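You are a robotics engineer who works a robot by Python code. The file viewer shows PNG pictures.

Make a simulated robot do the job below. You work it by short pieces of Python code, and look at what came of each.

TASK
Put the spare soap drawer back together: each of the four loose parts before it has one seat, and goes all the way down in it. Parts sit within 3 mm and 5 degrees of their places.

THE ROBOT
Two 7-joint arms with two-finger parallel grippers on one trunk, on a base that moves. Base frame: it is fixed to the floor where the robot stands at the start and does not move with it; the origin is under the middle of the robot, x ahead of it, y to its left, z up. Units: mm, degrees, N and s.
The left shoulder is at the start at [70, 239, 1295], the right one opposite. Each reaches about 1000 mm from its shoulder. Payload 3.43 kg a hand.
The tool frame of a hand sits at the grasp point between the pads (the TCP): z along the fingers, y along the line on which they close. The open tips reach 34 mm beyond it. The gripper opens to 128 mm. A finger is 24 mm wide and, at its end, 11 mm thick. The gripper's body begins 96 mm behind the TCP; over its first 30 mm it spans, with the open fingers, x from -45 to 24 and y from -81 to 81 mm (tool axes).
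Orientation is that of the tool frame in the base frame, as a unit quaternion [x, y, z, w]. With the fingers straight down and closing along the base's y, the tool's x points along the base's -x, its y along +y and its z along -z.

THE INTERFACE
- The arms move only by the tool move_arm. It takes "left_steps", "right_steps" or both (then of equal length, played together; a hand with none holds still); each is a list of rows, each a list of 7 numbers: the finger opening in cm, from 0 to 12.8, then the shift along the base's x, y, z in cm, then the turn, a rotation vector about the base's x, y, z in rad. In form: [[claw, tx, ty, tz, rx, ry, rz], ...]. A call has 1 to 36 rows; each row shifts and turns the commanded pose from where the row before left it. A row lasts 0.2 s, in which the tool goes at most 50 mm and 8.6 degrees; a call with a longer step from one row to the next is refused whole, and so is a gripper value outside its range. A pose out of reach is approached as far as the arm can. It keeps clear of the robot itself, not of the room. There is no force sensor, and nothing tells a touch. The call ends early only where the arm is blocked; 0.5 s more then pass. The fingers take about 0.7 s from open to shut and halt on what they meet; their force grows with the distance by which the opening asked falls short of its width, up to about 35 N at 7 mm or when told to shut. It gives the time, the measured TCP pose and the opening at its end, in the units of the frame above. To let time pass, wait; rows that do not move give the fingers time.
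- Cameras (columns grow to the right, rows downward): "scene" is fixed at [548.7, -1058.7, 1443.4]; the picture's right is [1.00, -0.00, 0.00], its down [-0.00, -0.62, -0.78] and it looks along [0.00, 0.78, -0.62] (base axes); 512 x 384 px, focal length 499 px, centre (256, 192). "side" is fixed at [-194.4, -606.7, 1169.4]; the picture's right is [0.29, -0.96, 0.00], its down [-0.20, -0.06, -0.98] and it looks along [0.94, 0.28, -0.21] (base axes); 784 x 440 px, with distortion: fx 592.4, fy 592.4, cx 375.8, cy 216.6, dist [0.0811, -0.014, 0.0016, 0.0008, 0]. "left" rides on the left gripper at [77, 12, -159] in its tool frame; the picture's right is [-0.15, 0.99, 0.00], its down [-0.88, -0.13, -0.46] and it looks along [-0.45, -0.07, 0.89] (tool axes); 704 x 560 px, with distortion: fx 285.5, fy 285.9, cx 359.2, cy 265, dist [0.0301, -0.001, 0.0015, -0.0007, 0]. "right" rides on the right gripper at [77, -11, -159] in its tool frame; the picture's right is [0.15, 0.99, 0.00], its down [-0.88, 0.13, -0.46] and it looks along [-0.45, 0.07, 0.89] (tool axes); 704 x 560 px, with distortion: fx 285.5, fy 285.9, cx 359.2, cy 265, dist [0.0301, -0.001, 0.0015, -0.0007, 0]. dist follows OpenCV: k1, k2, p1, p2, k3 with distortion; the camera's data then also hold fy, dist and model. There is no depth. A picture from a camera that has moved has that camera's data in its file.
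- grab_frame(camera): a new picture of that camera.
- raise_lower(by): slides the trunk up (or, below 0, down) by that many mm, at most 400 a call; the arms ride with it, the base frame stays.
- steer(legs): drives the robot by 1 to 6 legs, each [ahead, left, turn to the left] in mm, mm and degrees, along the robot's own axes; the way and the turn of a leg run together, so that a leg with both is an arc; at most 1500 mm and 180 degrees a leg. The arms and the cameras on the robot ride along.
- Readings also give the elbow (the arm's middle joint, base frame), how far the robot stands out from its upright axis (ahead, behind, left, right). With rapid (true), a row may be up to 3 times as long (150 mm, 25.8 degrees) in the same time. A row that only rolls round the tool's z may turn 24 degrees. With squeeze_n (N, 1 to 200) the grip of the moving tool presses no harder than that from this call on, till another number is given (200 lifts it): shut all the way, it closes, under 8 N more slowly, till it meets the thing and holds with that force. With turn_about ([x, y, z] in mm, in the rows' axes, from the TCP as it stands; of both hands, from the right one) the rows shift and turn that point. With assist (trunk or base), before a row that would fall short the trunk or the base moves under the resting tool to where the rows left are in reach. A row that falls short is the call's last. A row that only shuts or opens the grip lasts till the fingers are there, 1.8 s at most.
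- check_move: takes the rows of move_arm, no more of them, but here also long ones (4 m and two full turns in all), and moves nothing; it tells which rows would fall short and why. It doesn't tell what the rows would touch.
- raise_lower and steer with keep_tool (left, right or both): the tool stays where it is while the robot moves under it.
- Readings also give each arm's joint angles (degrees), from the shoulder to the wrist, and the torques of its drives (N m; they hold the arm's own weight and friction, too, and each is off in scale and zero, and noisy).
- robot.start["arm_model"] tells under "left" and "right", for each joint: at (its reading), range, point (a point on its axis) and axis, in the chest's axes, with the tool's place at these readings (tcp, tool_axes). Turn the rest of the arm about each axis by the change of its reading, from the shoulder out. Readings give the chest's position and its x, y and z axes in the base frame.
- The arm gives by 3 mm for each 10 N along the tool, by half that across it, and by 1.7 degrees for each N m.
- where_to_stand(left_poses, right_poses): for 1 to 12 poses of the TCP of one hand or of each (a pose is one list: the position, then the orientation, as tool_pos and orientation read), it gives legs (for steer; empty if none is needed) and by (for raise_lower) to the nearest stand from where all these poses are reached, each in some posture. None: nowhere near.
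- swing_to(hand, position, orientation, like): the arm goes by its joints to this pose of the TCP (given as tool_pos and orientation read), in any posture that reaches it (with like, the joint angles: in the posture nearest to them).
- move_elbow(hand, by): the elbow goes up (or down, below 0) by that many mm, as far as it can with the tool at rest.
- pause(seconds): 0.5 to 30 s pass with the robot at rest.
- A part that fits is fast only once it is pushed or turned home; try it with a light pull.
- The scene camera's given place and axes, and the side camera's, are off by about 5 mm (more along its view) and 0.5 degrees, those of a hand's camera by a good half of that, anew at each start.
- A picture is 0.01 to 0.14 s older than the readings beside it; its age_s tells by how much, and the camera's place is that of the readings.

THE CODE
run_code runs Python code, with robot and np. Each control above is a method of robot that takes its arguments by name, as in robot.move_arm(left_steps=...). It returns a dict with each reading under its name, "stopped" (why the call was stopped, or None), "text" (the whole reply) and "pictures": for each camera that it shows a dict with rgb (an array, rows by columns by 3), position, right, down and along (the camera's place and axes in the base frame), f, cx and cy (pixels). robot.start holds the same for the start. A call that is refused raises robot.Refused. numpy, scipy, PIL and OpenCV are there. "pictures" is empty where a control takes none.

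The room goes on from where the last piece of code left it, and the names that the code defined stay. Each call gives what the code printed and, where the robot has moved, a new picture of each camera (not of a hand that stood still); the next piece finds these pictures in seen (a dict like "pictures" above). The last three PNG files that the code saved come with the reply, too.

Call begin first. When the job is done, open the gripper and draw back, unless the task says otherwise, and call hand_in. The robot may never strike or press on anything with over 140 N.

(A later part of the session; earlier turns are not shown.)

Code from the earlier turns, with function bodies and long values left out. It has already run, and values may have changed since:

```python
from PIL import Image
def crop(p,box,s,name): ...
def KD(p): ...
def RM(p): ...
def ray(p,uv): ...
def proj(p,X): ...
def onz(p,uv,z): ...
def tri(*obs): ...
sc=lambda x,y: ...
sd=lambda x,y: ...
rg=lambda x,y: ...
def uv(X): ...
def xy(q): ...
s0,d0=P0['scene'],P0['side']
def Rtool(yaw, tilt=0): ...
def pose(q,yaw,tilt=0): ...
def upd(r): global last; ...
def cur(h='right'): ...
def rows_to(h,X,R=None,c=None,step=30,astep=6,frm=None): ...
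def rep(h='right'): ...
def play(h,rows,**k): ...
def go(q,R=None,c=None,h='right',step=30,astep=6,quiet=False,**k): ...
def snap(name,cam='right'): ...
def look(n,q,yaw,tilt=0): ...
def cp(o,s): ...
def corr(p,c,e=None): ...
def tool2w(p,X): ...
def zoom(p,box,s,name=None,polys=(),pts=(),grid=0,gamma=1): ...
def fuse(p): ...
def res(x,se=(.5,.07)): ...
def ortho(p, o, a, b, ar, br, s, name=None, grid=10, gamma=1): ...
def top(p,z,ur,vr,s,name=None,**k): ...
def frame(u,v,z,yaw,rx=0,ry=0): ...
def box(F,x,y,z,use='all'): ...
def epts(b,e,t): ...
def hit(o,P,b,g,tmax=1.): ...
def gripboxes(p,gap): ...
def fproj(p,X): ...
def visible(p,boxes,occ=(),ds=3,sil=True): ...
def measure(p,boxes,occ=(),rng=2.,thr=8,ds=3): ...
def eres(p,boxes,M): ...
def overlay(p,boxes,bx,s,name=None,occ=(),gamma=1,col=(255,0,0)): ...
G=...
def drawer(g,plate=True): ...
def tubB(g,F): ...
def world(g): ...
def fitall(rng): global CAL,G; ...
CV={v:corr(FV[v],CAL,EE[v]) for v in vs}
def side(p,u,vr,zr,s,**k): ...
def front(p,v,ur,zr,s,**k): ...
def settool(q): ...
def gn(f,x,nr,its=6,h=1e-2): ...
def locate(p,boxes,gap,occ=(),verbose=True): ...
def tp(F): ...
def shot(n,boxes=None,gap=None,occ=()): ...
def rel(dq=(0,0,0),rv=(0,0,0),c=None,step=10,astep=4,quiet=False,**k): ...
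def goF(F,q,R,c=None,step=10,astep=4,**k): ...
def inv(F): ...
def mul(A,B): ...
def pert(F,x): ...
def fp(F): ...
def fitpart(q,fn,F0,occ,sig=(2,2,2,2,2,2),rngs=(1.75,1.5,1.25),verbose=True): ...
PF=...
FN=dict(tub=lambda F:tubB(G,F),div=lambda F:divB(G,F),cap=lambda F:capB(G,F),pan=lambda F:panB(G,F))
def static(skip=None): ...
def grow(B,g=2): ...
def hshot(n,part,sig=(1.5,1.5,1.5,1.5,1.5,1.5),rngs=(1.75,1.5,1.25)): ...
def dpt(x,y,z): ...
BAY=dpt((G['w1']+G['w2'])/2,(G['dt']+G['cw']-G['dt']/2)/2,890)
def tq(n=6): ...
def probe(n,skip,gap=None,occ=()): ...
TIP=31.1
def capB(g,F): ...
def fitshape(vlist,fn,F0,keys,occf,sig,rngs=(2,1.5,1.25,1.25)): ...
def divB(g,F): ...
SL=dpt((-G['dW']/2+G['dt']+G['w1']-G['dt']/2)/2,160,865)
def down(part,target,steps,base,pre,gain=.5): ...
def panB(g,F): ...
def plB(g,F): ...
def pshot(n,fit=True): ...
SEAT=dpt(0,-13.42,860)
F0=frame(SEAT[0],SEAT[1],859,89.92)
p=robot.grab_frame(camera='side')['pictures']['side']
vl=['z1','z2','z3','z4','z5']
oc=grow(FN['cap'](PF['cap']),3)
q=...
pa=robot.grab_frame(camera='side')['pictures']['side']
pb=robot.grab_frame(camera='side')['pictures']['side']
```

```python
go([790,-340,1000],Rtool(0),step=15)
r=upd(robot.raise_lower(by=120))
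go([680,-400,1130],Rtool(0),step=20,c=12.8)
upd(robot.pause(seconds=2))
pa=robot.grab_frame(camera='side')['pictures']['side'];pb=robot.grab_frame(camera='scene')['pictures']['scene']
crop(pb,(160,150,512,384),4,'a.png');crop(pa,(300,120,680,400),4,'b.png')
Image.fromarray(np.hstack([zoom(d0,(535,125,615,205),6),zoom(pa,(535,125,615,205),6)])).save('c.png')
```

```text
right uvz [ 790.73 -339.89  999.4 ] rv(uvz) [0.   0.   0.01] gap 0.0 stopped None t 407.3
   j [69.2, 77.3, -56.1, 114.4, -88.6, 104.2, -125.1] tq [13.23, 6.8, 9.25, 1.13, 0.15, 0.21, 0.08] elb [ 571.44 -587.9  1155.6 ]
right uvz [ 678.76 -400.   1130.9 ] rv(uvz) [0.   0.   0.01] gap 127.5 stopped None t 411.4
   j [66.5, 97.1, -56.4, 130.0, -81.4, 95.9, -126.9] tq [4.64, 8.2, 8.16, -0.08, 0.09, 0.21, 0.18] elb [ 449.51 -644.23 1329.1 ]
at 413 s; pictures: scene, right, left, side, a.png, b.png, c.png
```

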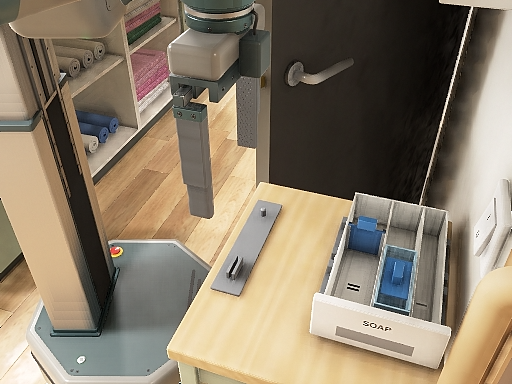

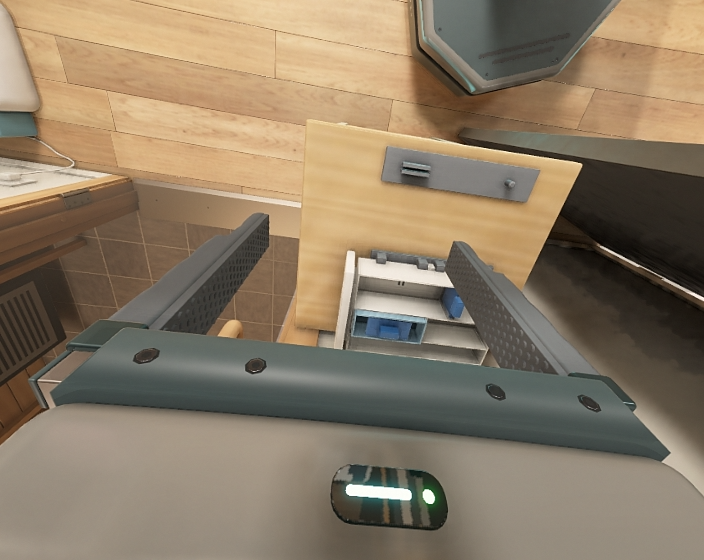

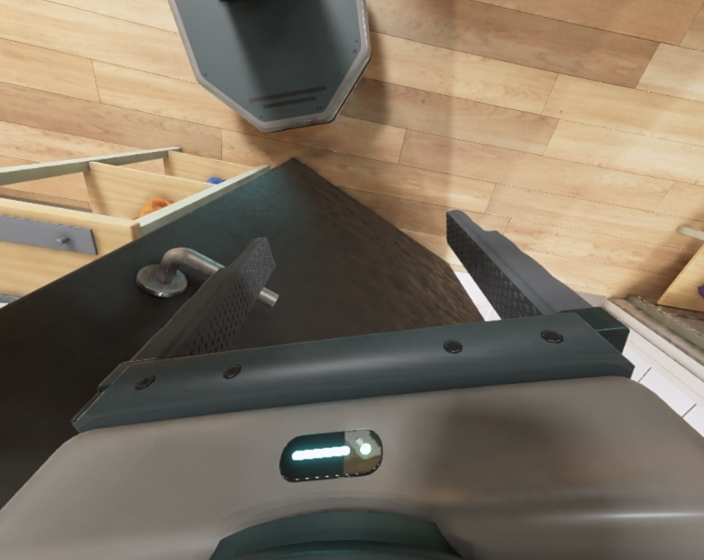

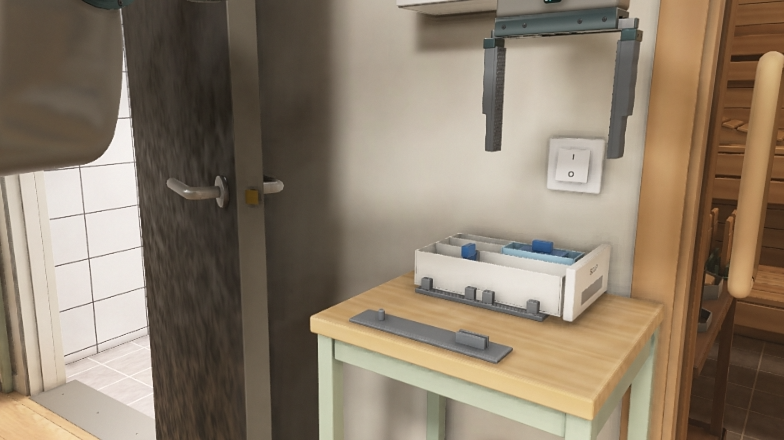

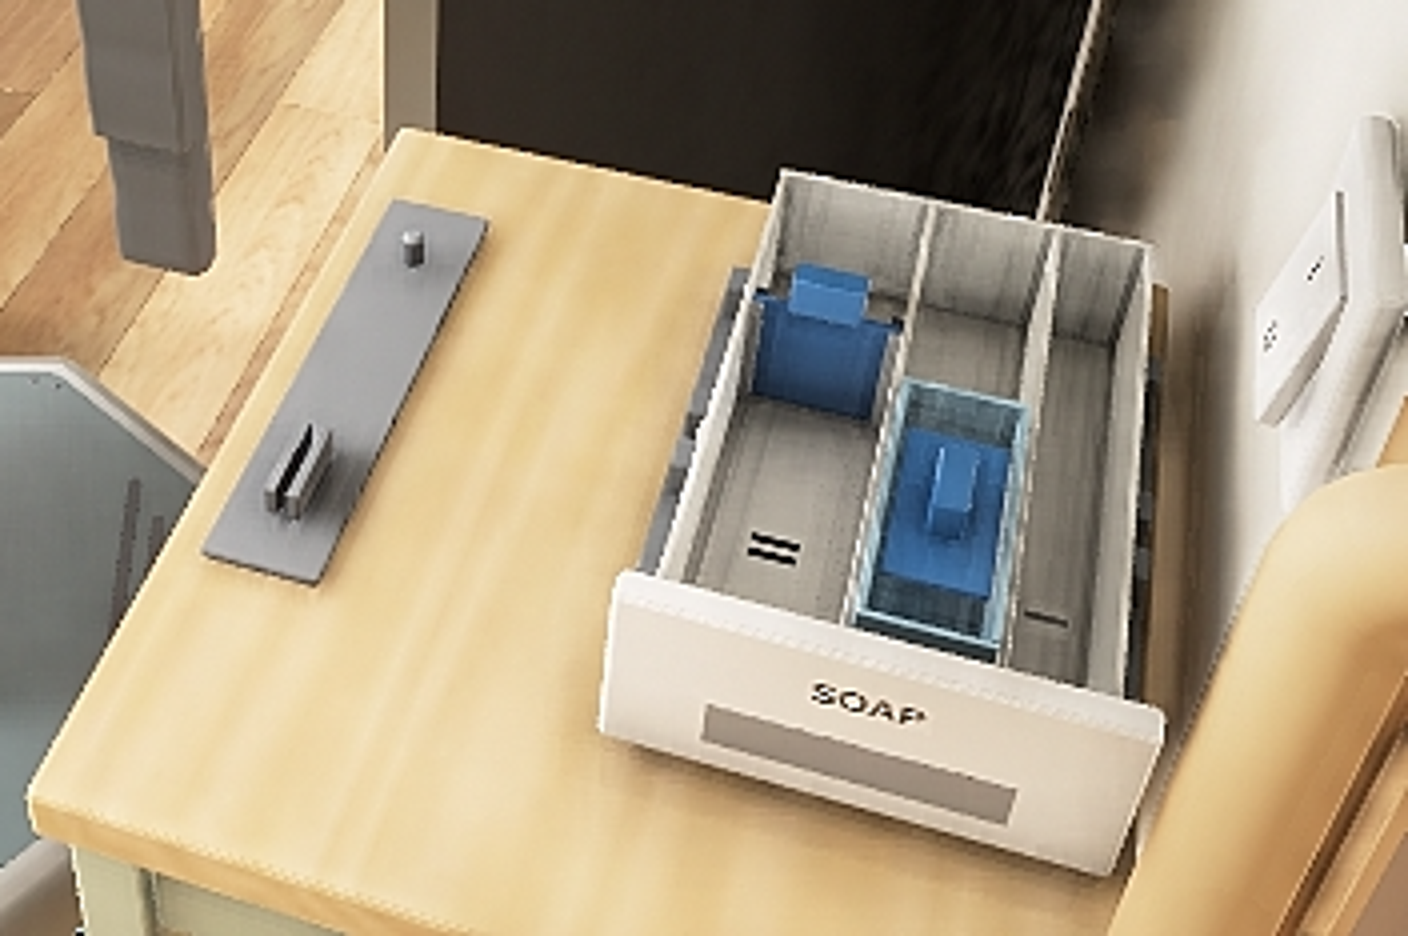

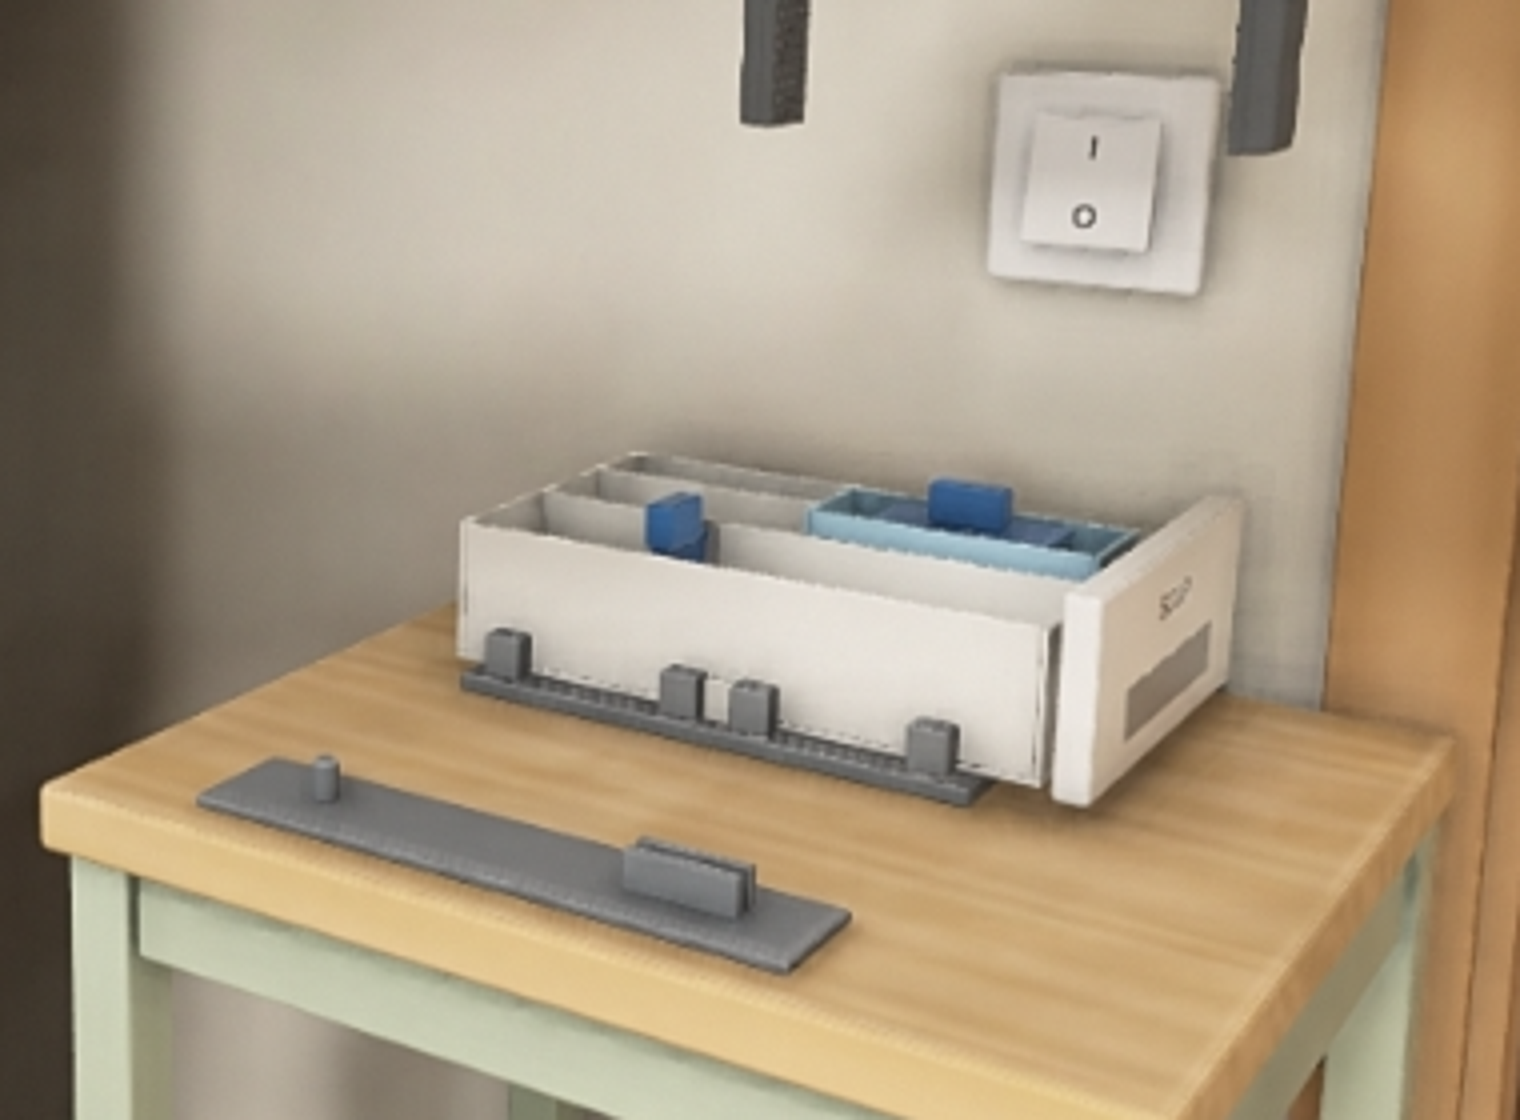

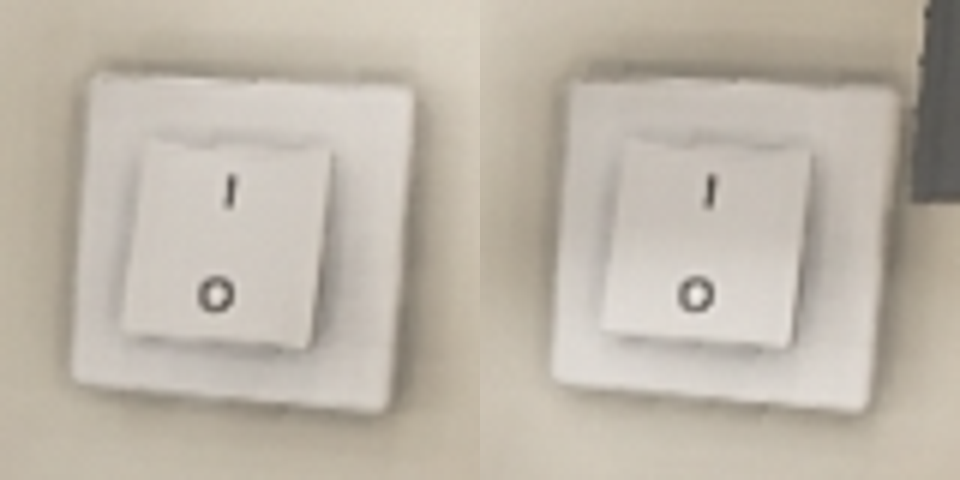

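Request:
hand_in()

```text
Handed in.
```

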